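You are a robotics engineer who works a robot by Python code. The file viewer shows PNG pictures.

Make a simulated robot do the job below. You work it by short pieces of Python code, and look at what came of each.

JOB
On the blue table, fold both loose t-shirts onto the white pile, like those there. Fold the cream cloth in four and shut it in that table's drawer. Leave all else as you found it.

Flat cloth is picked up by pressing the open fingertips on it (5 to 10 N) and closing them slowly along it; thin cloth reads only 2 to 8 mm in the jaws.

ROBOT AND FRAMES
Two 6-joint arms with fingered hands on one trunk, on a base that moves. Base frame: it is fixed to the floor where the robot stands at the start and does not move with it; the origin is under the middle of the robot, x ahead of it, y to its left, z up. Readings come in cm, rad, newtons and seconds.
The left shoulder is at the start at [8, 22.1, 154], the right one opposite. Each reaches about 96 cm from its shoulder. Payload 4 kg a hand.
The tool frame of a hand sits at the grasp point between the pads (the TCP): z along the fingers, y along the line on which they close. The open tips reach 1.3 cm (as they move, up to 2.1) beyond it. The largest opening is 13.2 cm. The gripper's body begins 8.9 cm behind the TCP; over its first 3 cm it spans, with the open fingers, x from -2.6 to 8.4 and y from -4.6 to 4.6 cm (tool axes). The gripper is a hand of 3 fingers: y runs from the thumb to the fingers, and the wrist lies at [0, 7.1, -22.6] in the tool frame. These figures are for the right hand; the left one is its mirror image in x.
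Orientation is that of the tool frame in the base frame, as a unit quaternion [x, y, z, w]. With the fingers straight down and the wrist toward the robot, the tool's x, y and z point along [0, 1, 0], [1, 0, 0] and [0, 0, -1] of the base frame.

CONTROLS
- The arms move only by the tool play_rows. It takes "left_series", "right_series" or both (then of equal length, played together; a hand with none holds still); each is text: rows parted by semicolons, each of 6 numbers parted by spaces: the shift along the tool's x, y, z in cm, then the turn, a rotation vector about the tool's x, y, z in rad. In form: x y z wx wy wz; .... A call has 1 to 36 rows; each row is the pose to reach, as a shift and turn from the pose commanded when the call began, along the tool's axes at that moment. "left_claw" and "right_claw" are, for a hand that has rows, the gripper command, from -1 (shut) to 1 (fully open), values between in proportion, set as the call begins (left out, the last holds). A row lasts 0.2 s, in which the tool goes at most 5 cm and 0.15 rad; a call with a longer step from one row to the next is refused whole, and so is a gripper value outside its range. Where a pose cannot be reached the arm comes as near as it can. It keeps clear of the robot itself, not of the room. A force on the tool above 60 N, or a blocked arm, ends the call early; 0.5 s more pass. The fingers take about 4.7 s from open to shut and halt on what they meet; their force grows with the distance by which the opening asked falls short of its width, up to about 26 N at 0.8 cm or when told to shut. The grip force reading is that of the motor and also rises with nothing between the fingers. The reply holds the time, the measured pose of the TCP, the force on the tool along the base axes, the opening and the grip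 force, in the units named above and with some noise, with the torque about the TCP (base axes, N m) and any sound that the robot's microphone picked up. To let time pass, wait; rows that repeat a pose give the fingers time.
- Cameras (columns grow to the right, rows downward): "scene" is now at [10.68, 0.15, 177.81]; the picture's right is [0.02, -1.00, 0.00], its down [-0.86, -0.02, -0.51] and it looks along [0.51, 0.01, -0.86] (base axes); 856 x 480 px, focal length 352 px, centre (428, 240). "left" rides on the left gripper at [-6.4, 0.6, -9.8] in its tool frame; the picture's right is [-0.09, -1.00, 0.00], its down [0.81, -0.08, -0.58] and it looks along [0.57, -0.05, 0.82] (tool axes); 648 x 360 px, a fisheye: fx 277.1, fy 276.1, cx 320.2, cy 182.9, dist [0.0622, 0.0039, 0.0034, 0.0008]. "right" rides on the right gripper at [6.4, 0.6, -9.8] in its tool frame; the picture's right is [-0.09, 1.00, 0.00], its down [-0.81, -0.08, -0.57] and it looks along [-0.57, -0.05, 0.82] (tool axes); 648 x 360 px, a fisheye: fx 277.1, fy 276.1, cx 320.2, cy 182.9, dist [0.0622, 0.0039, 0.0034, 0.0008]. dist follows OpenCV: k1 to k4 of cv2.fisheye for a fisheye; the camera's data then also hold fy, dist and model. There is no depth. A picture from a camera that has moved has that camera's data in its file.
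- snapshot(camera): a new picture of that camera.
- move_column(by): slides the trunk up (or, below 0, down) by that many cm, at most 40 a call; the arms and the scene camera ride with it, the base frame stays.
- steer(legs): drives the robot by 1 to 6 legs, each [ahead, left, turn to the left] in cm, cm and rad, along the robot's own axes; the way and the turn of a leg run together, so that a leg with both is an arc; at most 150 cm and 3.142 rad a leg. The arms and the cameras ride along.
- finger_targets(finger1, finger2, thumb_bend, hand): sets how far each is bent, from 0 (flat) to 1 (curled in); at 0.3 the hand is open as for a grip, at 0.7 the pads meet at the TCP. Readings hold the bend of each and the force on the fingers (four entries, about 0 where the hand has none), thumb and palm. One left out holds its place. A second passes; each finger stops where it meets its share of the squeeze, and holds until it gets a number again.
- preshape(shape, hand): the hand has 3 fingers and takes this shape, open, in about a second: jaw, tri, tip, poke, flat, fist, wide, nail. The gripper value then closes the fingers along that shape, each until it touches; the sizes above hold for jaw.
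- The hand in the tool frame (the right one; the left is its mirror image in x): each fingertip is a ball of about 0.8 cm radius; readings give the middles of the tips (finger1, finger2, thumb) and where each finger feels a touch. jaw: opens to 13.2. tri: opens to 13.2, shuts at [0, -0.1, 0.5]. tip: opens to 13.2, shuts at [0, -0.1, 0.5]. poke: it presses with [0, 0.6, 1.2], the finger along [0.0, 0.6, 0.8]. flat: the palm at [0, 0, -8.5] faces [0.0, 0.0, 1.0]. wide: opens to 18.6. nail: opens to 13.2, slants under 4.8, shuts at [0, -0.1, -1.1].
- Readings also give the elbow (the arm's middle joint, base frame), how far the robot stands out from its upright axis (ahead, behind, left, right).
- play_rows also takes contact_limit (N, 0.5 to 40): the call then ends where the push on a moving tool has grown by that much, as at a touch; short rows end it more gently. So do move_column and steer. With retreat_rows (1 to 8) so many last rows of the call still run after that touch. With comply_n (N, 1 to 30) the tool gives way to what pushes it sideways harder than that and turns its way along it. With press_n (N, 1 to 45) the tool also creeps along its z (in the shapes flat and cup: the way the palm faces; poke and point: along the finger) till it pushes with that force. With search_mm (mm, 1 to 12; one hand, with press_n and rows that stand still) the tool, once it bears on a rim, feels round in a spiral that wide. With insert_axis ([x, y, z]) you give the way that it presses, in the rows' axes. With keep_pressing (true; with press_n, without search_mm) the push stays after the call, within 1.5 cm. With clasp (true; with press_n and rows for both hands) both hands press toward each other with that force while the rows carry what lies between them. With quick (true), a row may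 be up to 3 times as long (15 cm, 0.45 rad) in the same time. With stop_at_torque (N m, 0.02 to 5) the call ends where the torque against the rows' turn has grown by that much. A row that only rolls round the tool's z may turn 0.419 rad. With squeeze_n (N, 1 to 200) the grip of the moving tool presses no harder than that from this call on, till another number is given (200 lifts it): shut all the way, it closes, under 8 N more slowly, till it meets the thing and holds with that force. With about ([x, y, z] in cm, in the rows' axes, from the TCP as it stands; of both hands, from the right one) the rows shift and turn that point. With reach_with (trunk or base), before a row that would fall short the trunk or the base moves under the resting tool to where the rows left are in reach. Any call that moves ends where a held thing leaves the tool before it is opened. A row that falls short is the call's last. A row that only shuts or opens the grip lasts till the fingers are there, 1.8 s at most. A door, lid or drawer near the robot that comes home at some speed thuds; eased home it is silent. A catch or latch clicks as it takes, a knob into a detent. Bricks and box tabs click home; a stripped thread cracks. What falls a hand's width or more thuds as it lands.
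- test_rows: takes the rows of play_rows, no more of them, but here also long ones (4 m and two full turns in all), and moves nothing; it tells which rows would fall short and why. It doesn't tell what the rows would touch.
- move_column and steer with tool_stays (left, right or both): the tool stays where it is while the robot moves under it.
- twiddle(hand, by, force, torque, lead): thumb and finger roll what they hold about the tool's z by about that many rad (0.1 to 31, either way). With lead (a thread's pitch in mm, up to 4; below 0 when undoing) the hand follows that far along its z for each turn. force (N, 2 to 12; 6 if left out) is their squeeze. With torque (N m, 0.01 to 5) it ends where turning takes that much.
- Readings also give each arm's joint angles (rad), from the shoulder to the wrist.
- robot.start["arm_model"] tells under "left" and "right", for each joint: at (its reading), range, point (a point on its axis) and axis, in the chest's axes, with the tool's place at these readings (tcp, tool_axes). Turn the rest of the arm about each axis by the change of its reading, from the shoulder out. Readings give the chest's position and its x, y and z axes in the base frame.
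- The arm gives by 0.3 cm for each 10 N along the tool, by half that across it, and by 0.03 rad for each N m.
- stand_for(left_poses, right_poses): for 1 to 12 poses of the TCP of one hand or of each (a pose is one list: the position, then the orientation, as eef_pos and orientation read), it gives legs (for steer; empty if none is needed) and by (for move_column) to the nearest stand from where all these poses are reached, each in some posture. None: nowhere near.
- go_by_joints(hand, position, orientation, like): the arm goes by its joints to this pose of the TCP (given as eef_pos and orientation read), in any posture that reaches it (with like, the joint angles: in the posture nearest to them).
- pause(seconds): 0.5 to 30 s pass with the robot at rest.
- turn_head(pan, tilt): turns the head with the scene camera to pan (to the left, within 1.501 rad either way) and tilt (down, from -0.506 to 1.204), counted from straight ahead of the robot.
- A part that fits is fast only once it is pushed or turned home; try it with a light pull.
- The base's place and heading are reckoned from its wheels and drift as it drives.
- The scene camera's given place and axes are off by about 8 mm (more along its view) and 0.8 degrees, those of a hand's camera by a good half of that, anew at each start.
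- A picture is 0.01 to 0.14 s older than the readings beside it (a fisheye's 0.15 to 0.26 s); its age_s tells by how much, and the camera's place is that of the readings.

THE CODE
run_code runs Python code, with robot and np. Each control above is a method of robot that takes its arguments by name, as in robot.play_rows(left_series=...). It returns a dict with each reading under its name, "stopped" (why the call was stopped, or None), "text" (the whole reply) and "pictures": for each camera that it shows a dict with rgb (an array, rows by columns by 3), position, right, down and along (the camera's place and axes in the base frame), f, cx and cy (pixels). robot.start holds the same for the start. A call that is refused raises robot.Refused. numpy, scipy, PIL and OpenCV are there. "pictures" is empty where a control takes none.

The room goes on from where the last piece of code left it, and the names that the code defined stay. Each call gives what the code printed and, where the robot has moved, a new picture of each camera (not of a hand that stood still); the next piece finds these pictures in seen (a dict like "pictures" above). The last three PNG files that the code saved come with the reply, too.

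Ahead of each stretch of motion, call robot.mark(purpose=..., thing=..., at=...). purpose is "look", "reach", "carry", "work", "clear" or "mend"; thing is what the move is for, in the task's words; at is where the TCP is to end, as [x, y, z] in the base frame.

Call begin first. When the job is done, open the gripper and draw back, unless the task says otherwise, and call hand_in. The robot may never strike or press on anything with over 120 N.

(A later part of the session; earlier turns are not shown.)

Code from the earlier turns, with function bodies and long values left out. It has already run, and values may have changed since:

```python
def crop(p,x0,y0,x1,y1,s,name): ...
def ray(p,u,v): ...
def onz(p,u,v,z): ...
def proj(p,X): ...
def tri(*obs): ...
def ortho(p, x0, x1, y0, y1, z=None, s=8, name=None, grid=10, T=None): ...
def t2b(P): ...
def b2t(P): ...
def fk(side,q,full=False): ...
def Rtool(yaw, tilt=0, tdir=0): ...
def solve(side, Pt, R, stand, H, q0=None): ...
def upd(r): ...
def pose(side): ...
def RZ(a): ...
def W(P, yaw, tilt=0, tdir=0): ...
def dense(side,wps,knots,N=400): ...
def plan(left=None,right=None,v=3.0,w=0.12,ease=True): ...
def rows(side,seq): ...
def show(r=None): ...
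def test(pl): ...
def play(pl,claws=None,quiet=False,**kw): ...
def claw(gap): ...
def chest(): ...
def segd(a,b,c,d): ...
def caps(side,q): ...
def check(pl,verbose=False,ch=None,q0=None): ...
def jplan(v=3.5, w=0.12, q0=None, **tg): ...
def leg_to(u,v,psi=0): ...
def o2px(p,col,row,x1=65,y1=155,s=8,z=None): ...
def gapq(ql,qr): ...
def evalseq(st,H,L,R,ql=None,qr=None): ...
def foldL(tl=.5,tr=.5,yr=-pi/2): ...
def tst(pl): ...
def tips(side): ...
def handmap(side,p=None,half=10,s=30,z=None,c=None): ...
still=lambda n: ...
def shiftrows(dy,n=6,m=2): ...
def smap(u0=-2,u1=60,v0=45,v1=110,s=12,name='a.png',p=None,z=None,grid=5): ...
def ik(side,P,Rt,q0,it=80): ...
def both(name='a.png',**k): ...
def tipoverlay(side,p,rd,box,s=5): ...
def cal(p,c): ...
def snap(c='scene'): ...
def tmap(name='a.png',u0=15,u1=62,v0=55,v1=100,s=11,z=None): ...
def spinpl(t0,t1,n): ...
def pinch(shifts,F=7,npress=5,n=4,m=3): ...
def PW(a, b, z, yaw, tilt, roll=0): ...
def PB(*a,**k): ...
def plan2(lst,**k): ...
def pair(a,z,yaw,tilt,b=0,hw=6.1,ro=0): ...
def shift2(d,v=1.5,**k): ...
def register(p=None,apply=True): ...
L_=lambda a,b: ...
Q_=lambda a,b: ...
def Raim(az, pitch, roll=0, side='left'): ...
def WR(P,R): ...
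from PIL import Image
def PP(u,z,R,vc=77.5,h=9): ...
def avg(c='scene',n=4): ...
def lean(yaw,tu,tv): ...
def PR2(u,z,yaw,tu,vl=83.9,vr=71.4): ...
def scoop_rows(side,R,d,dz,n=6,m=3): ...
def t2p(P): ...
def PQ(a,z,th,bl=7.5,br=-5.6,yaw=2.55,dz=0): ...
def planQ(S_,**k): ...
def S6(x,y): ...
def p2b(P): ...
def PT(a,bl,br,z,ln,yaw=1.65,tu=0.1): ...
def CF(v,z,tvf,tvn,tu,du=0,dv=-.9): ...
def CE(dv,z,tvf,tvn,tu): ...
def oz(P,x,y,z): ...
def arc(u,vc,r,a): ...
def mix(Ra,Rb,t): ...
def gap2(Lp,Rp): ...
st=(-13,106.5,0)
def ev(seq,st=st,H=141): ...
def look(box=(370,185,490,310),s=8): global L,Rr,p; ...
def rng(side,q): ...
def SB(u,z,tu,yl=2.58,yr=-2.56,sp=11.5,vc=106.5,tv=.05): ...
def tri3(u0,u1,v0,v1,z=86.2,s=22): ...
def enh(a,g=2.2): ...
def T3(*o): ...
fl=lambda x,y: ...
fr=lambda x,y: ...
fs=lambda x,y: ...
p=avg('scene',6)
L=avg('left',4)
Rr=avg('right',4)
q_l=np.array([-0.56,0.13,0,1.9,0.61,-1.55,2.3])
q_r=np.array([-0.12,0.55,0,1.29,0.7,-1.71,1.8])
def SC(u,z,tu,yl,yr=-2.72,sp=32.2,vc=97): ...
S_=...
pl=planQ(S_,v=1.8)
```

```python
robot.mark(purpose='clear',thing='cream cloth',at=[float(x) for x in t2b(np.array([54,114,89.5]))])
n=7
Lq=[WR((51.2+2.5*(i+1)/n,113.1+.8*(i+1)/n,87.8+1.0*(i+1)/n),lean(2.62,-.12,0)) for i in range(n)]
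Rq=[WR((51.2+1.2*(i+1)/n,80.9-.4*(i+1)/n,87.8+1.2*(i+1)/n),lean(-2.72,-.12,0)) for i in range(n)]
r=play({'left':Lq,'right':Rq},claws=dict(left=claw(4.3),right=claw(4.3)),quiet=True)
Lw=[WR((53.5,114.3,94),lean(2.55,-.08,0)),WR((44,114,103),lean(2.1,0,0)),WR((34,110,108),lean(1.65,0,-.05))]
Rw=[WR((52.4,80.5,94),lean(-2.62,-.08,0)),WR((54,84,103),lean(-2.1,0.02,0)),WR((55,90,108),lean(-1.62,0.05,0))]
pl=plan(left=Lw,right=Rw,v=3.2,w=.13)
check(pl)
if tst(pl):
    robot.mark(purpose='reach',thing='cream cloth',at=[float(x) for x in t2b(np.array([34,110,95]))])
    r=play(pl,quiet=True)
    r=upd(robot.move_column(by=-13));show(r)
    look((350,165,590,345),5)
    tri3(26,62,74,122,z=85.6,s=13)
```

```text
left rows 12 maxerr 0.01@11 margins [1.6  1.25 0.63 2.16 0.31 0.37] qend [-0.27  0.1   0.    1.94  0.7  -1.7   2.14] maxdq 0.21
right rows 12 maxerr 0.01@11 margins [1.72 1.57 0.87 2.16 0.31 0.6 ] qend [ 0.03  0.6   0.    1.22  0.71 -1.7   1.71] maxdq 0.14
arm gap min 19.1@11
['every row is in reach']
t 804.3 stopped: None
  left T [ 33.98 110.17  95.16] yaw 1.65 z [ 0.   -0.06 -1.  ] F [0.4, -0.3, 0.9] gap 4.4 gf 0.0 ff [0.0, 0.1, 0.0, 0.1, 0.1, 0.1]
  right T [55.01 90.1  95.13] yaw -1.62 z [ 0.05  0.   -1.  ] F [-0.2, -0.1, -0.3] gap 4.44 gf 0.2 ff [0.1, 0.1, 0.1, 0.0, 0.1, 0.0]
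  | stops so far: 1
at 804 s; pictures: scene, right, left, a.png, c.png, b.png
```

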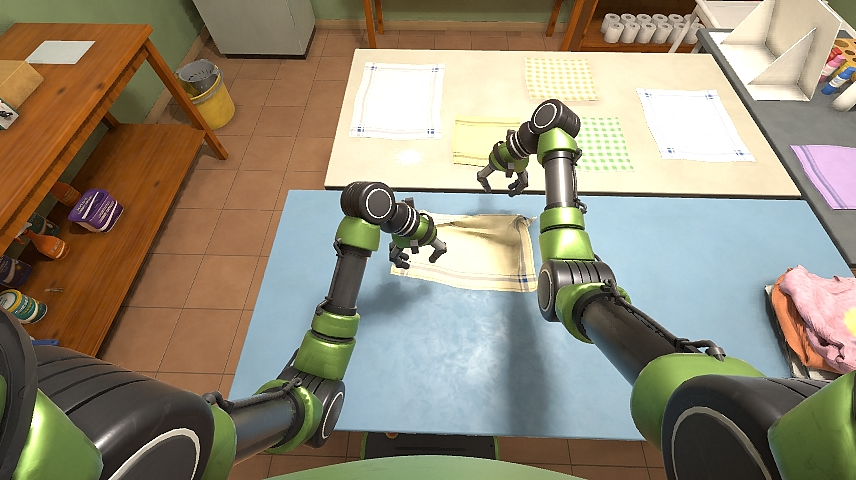

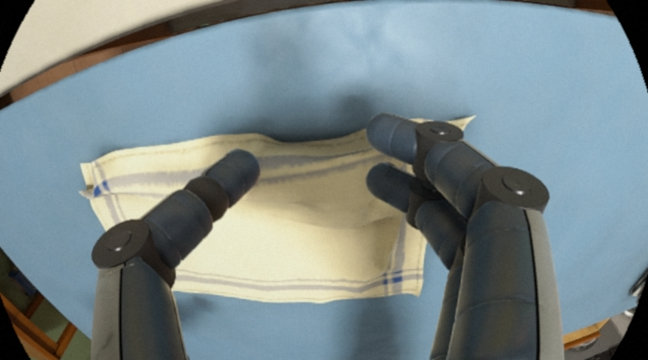

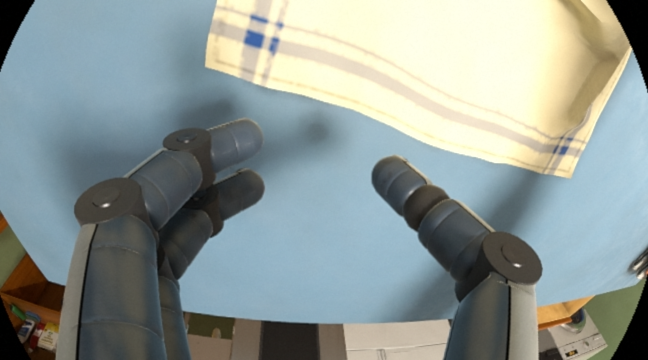

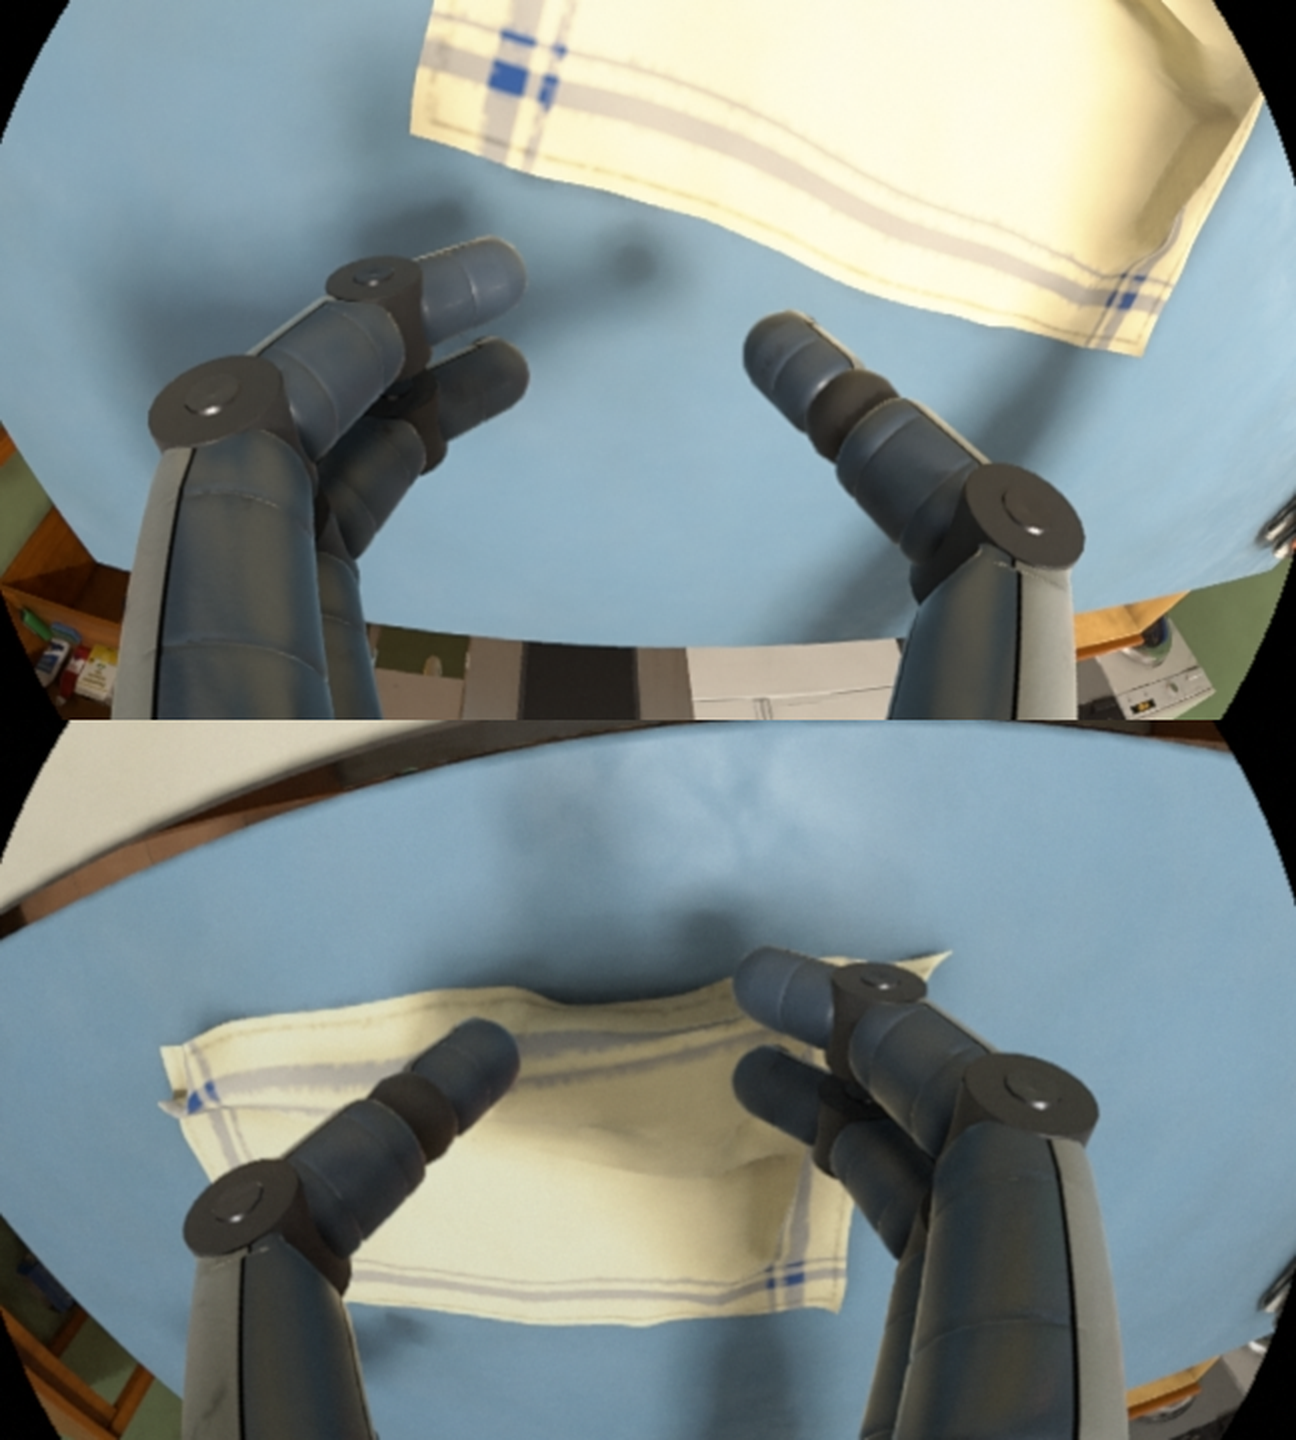

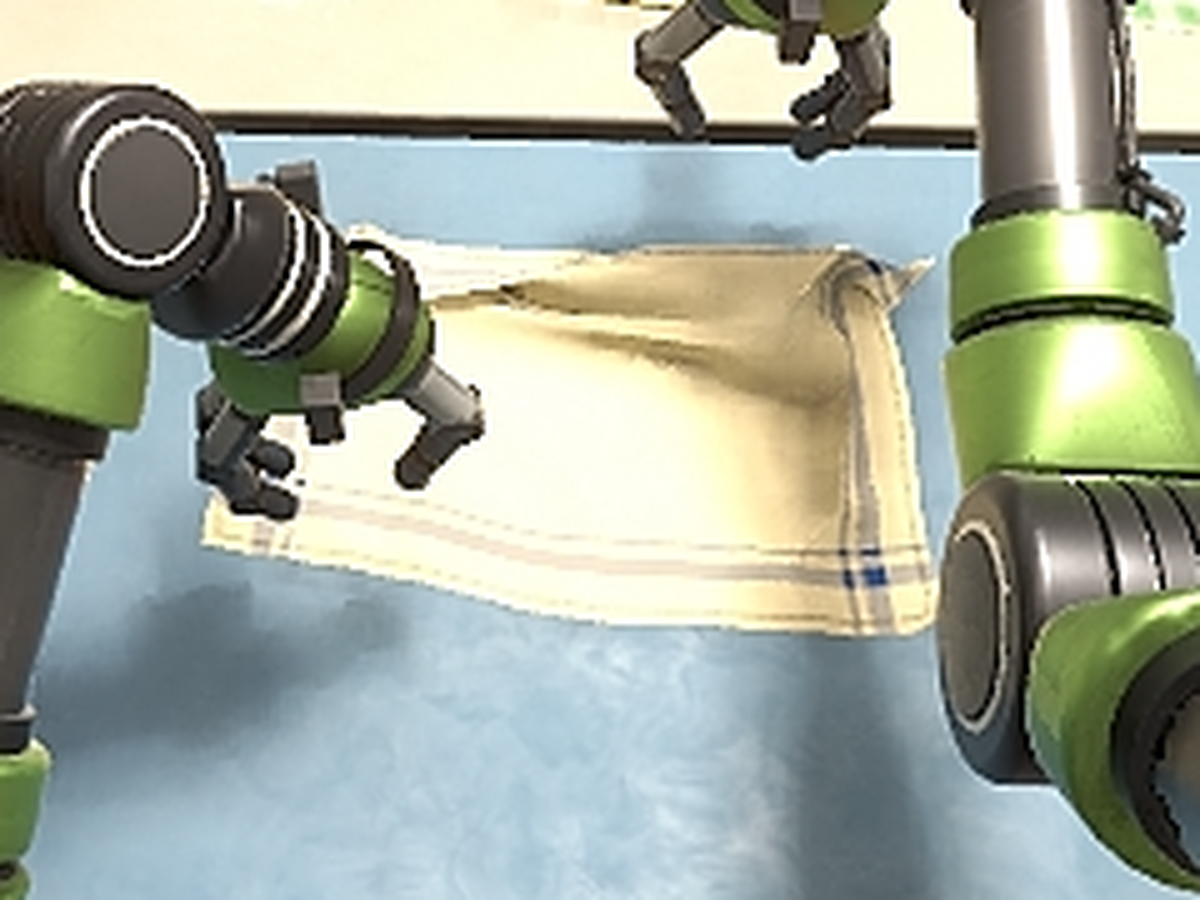

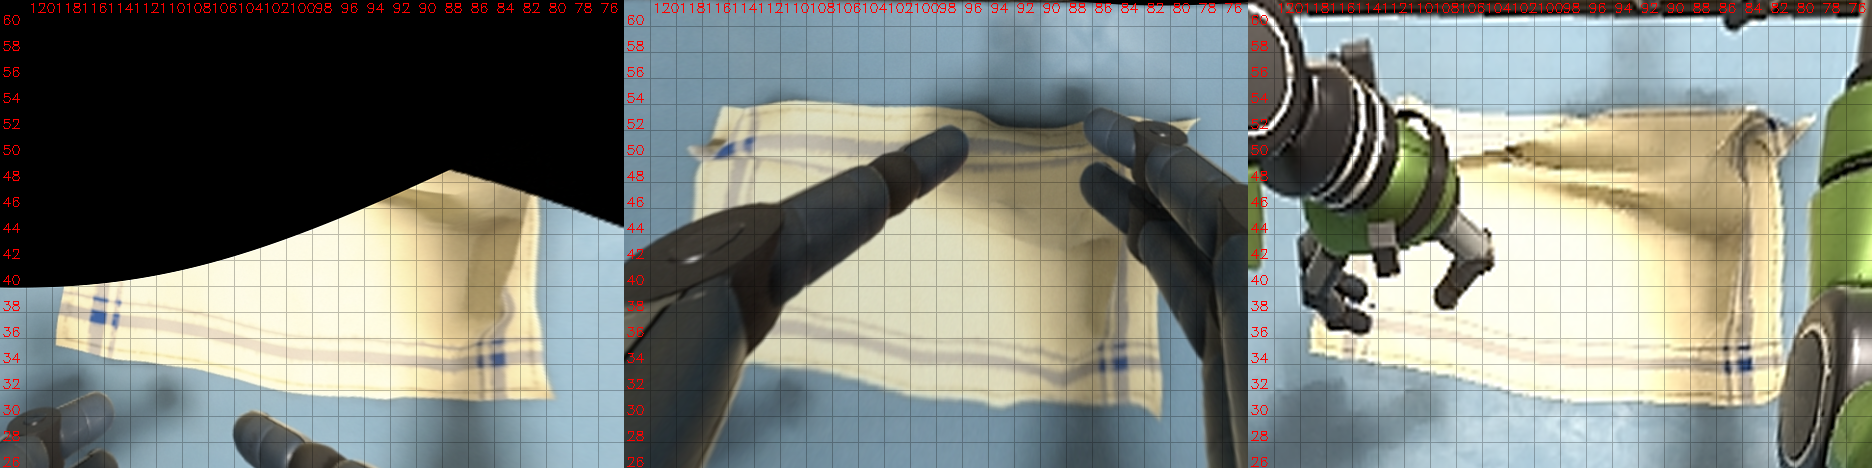

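```python
RLs=lean(1.50,0.0,0);RRs=lean(-1.57,.0,-.03)
Lw=[WR((35.3,106.5,90),RLs),WR((35.6,106,87.3),RLs)]
Rw=[WR((52.6,101,92),RRs),WR((52.2,105.5,88.6),RRs)]
pl=plan(left=Lw,right=Rw,v=2.4)
check(pl)
if tst(pl):
    robot.mark(purpose='mend',thing='cream cloth',at=[float(x) for x in Lw[-1][0]])
    r=play(pl,claws=dict(left=claw(7),right=claw(7)))
    print(b2t(tips('left')),b2t(tips('right')))
    look((350,165,590,345),5)
    Image.fromarray(np.hstack([enh(handmap(s_,p=P_,half=11,s=32,z=86),1.5) for s_,P_ in(('left',L),('right',Rr))])).save('b.png')
```

```text
left rows 10 maxerr 0.01@0 margins [1.5  1.26 0.64 2.16 0.31 0.88] qend [-0.37  0.16  0.    1.64  0.66 -1.57  1.94] maxdq 0.04
right rows 10 maxerr 0.01@9 margins [1.62 1.56 0.98 2.16 0.31 1.19] qend [-0.25  0.61  0.    1.02  0.65 -1.46  1.8 ] maxdq 0.05
arm gap min 3.1@9
['every row is in reach']
t 806.8 stopped: None
  left T [ 35.51 105.99  87.19] yaw 1.50 z [-0.01  0.   -1.  ] F [0.2, 0.2, 1.0] gap 6.89 gf 0.1 ff [0.0, 0.0, 0.0, 0.1, 0.1, 0.0]
  right T [ 52.22 105.46  88.51] yaw -1.57 z [ 0.   -0.03 -1.  ] F [-0.1, 0.5, -0.2] gap 6.84 gf 0.1 ff [0.0, 0.1, 0.0, 0.1, 0.1, 0.1]
  | left joints allow a turn about the tool's z of: [0.698, -0.873] | right joints allow a turn about the tool's z of: [1.047, -0.873] | stops so far: 1
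[[ 37.08 110.1   86.71]
 [ 34.67 110.24  86.73]
 [ 35.16 101.64  86.76]] [[ 53.45 101.13  88.11]
 [ 51.1  101.17  88.09]
 [ 52.2  109.8   88.06]]
at 807 s; pictures: scene, right, left, a.png, c.png, b.png
```

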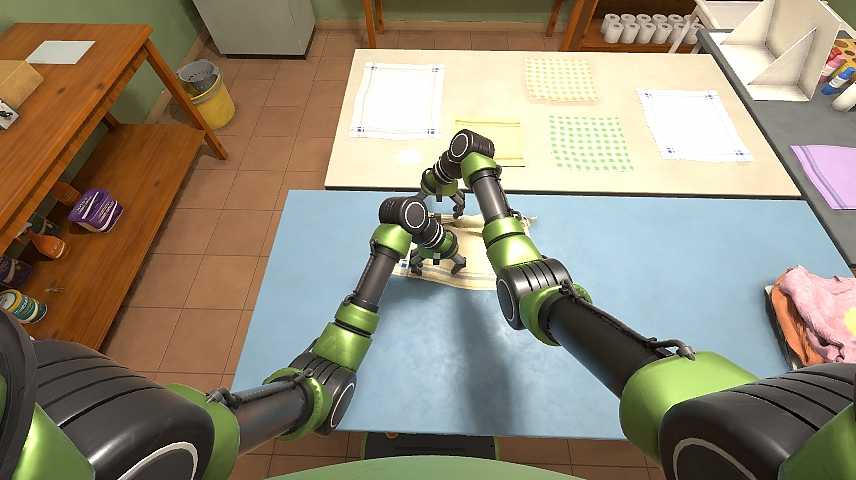

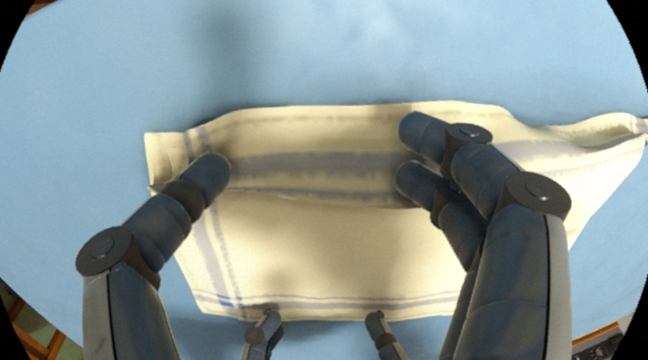

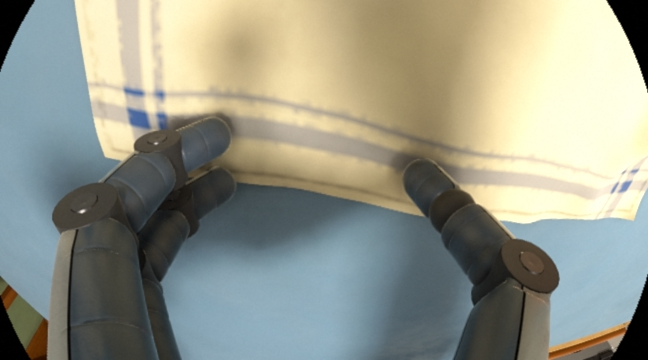

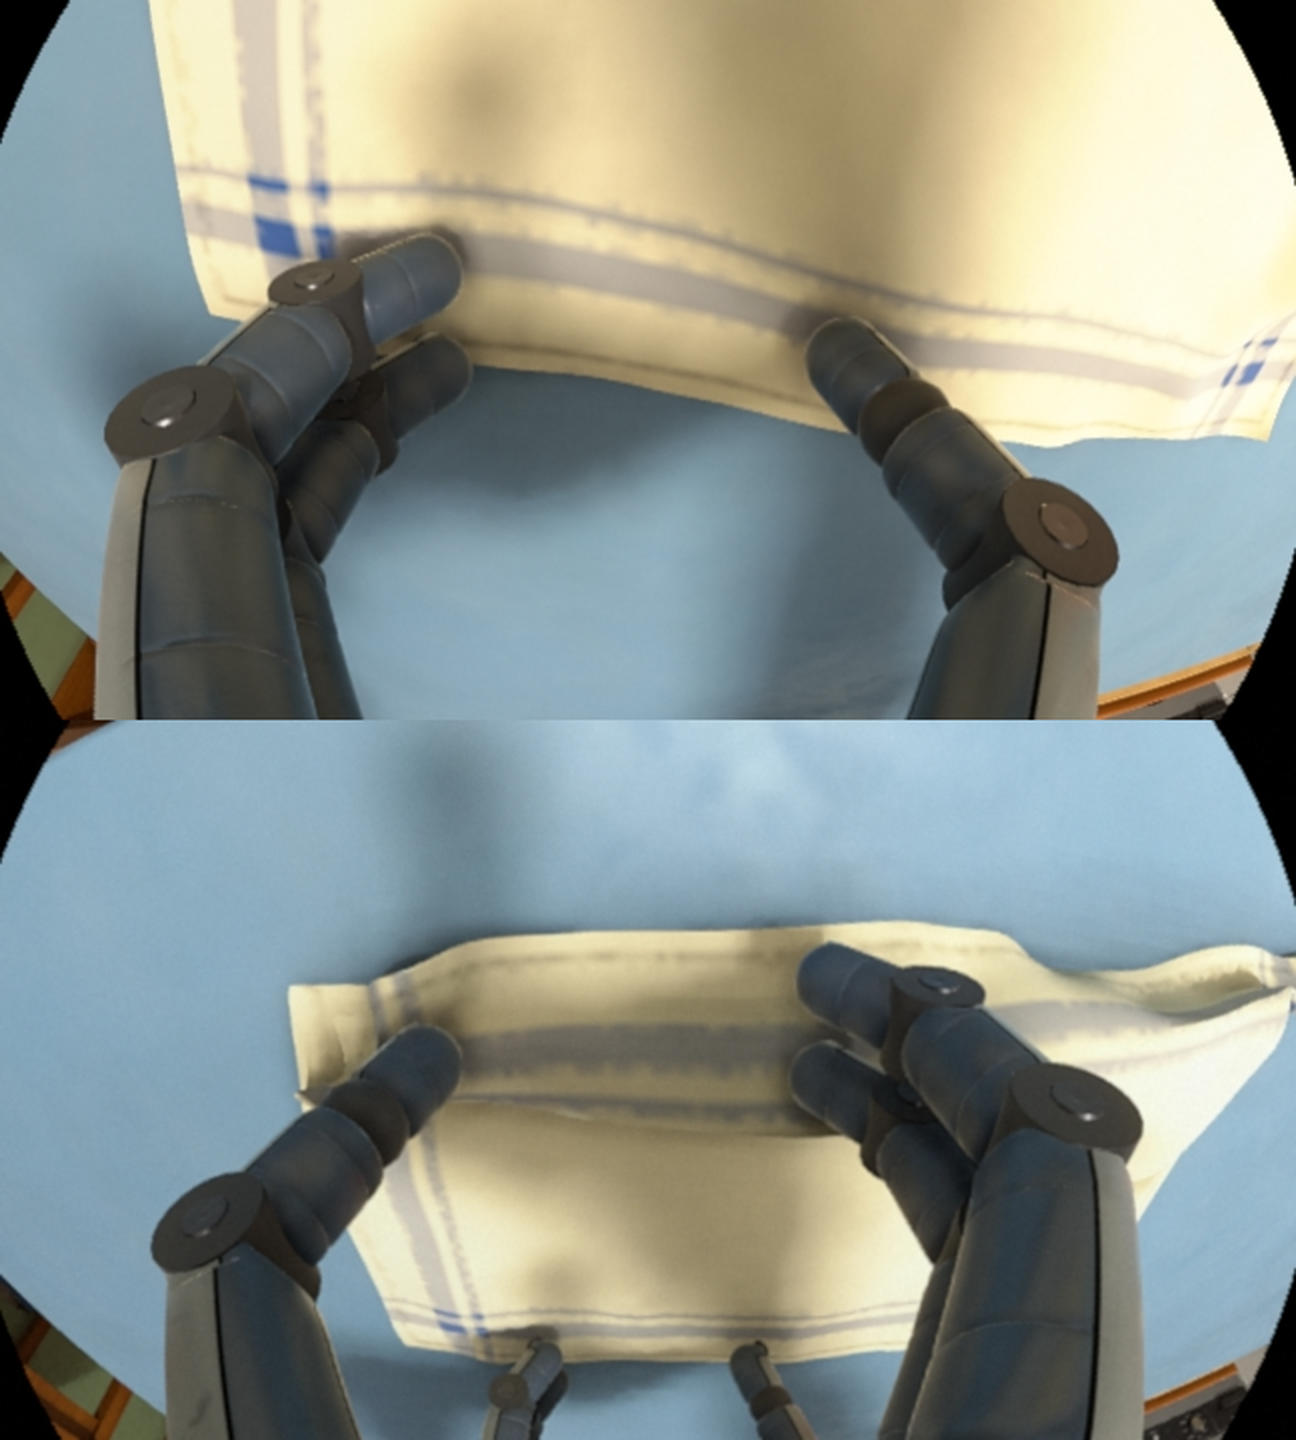

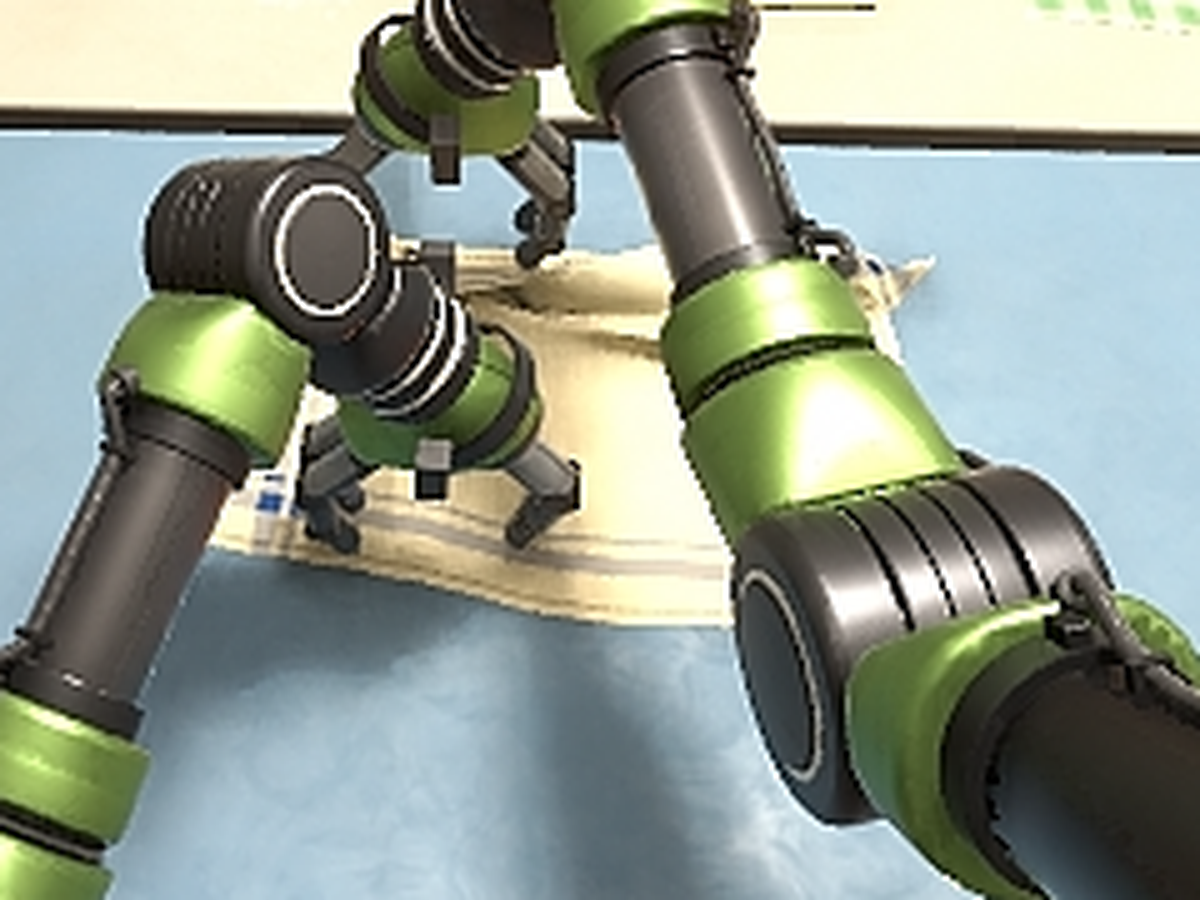

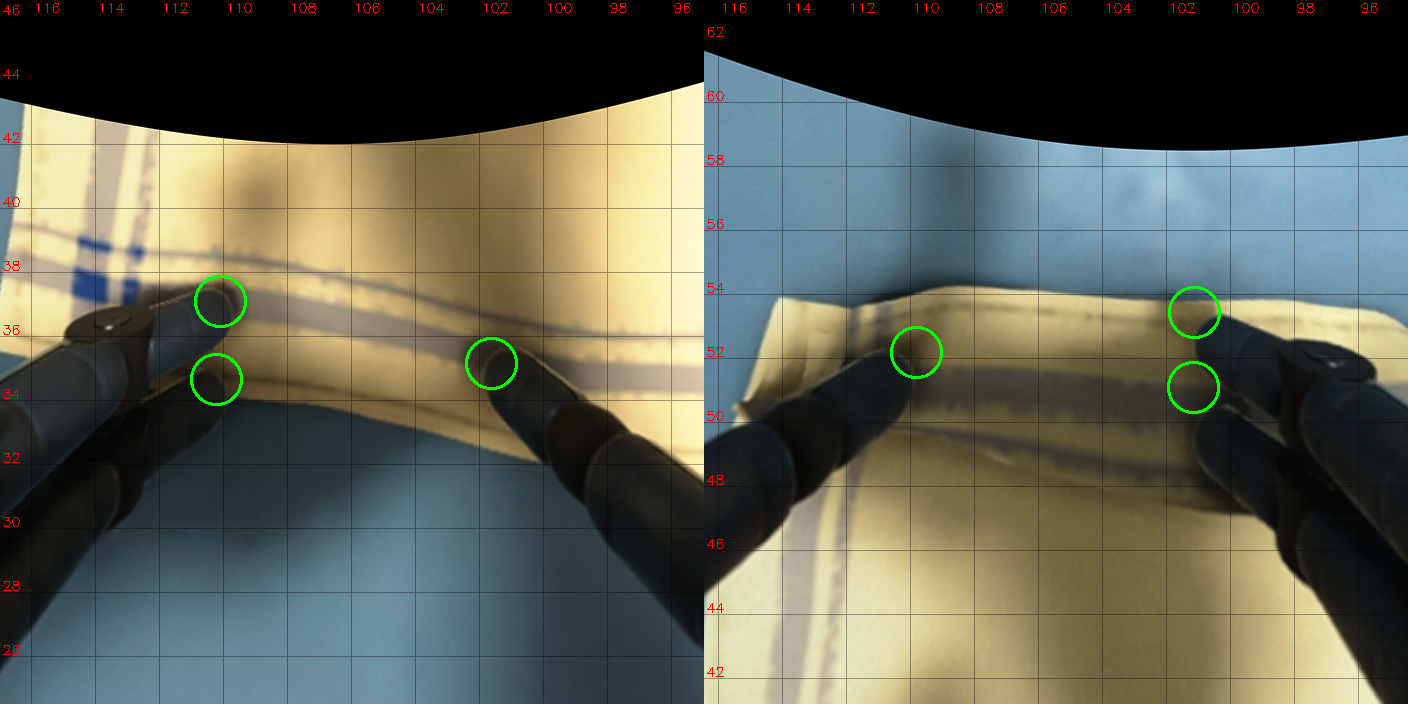

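```python
show()
```

```text
t 806.8 stopped: None
  left T [ 35.51 105.99  87.19] yaw 1.50 z [-0.01  0.   -1.  ] F [0.2, 0.2, 1.0] gap 6.89 gf 0.1 ff [0.0, 0.0, 0.0, 0.1, 0.1, 0.0]
  right T [ 52.22 105.46  88.51] yaw -1.57 z [ 0.   -0.03 -1.  ] F [-0.1, 0.5, -0.2] gap 6.84 gf 0.1 ff [0.0, 0.1, 0.0, 0.1, 0.1, 0.1]
  | left joints allow a turn about the tool's z of: [0.698, -0.873] | right joints allow a turn about the tool's z of: [1.047, -0.873] | stops so far: 1
at 807 s; pictures: none, as the robot has not moved
```

```python
look(box=(330,150,530,330),s=6); tri3(26,62,76,124,z=85.6,s=16)
print(p['position'])
```

```text
[ 53.04  70.67 165.78]
at 807 s; pictures: a.png, c.png
```

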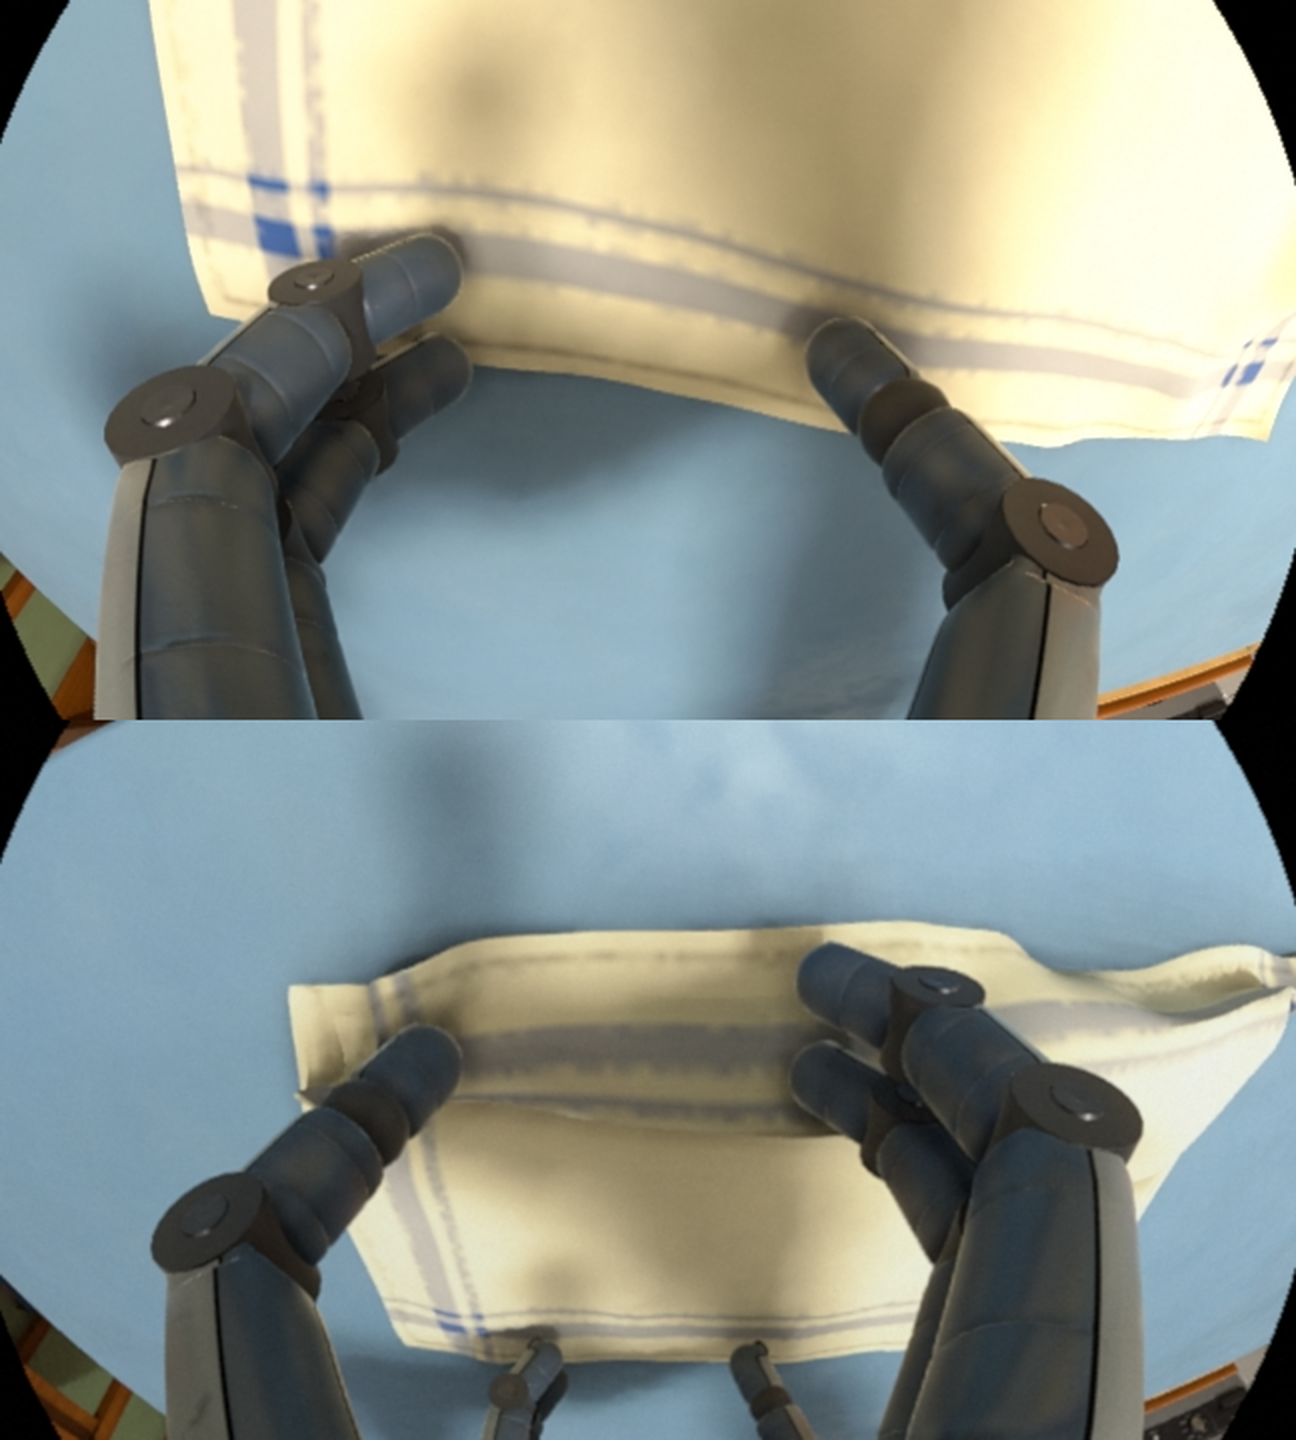

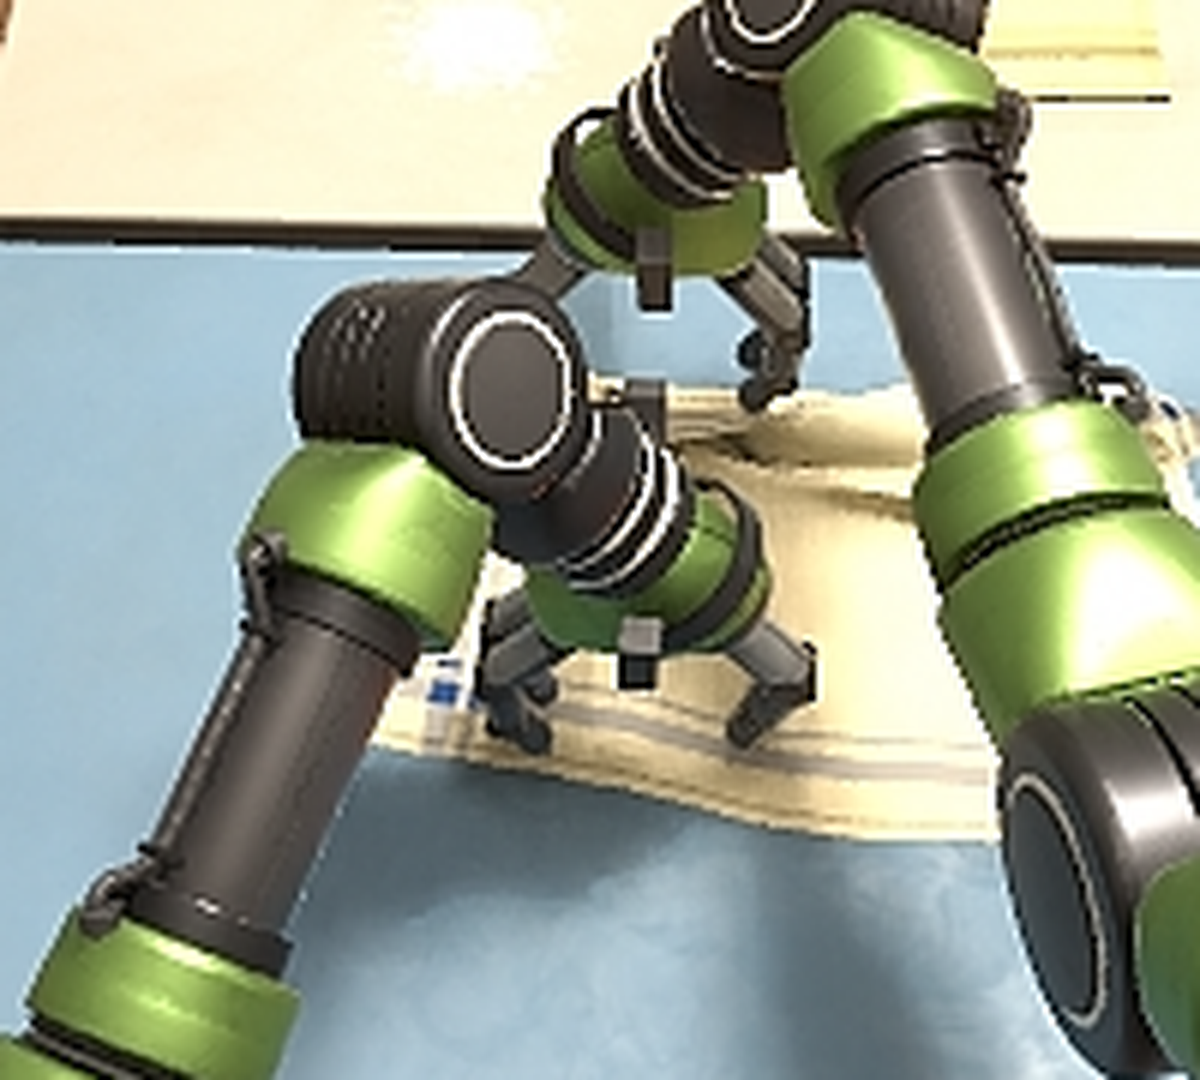

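```python
import os
print(os.getcwd(), os.listdir('.')[:30])
tri3(26,62,76,124,z=85.6,s=12)
print(Image.open('b.png').size)
```

```text
/workdir/runs/start0 ['now.json', '.link', '.new', 'a.png', '.mark', 'c.png', '.shown', 'printed.txt', 'pics', 'm.png', 'b.png']
(1728, 432)
at 807 s; pictures: b.png
```

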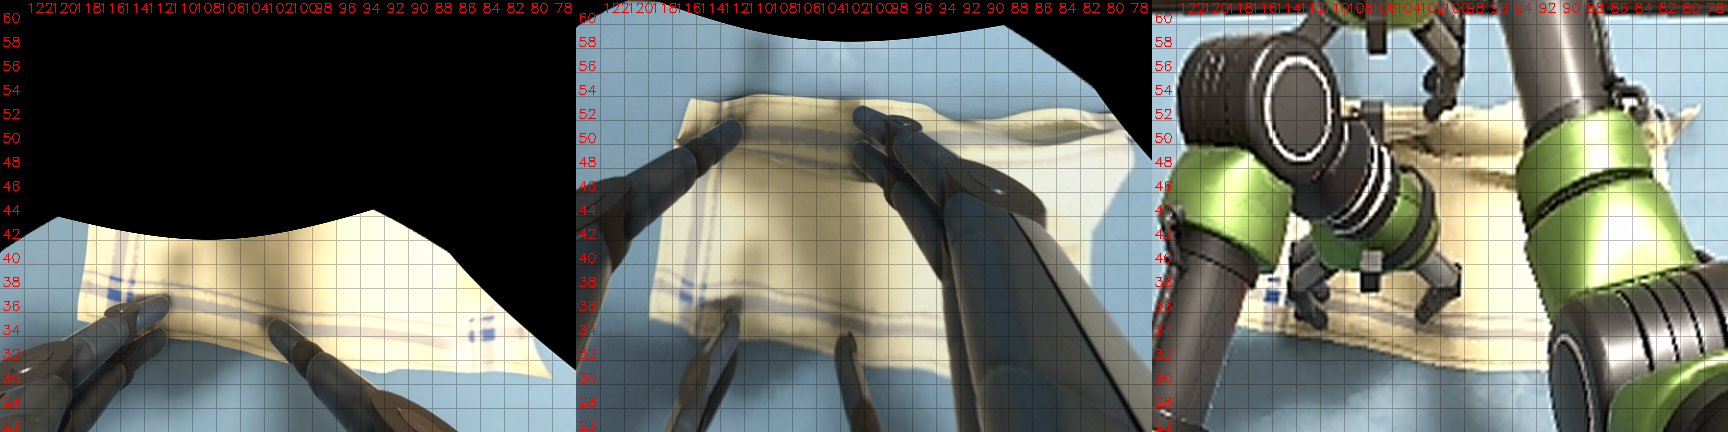

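```python
robot.mark(purpose='reach',thing='cream cloth',at=list(map(float,t2b(np.array([52.0,105.5,86.9])))))
pl=plan(left=[WR((36.3,106.0,86.9),RLs)],right=[WR((52.0,105.5,86.9),RRs)],v=.6,ease=False)
check(pl)
play(pl,contact_limit=4)
look(box=(330,150,530,330),s=5)
```

```text
left rows 3 maxerr 0.01@0 margins [1.5  1.32 0.94 2.2  0.44 1.06] qend [-0.36  0.18  0.    1.61  0.66 -1.56  1.93] maxdq 0.01
right rows 3 maxerr 0.01@2 margins [1.62 1.56 0.93 2.21 0.56 1.21] qend [-0.25  0.61  0.    0.97  0.65 -1.42  1.77] maxdq 0.02
arm gap min 2.2@2
t 808.0 stopped: None
  left T [ 36.34 106.01  86.86] yaw 1.50 z [ 0.  0. -1.] F [0.3, -0.2, 0.8] gap 6.89 gf 0.1 ff [0.1, 0.0, 0.0, 0.1, 0.0, 0.0]
  right T [ 51.96 105.49  86.87] yaw -1.57 z [ 0.   -0.03 -1.  ] F [-0.3, 0.6, -0.4] gap 6.84 gf 0.1 ff [0.0, 0.0, 0.1, 0.0, 0.0, 0.0]
  | left joints allow a turn about the tool's z of: [0.698, -1.047] | right joints allow a turn about the tool's z of: [1.047, -0.873] | stops so far: 1
at 808 s; pictures: scene, right, left, a.png, c.png
```

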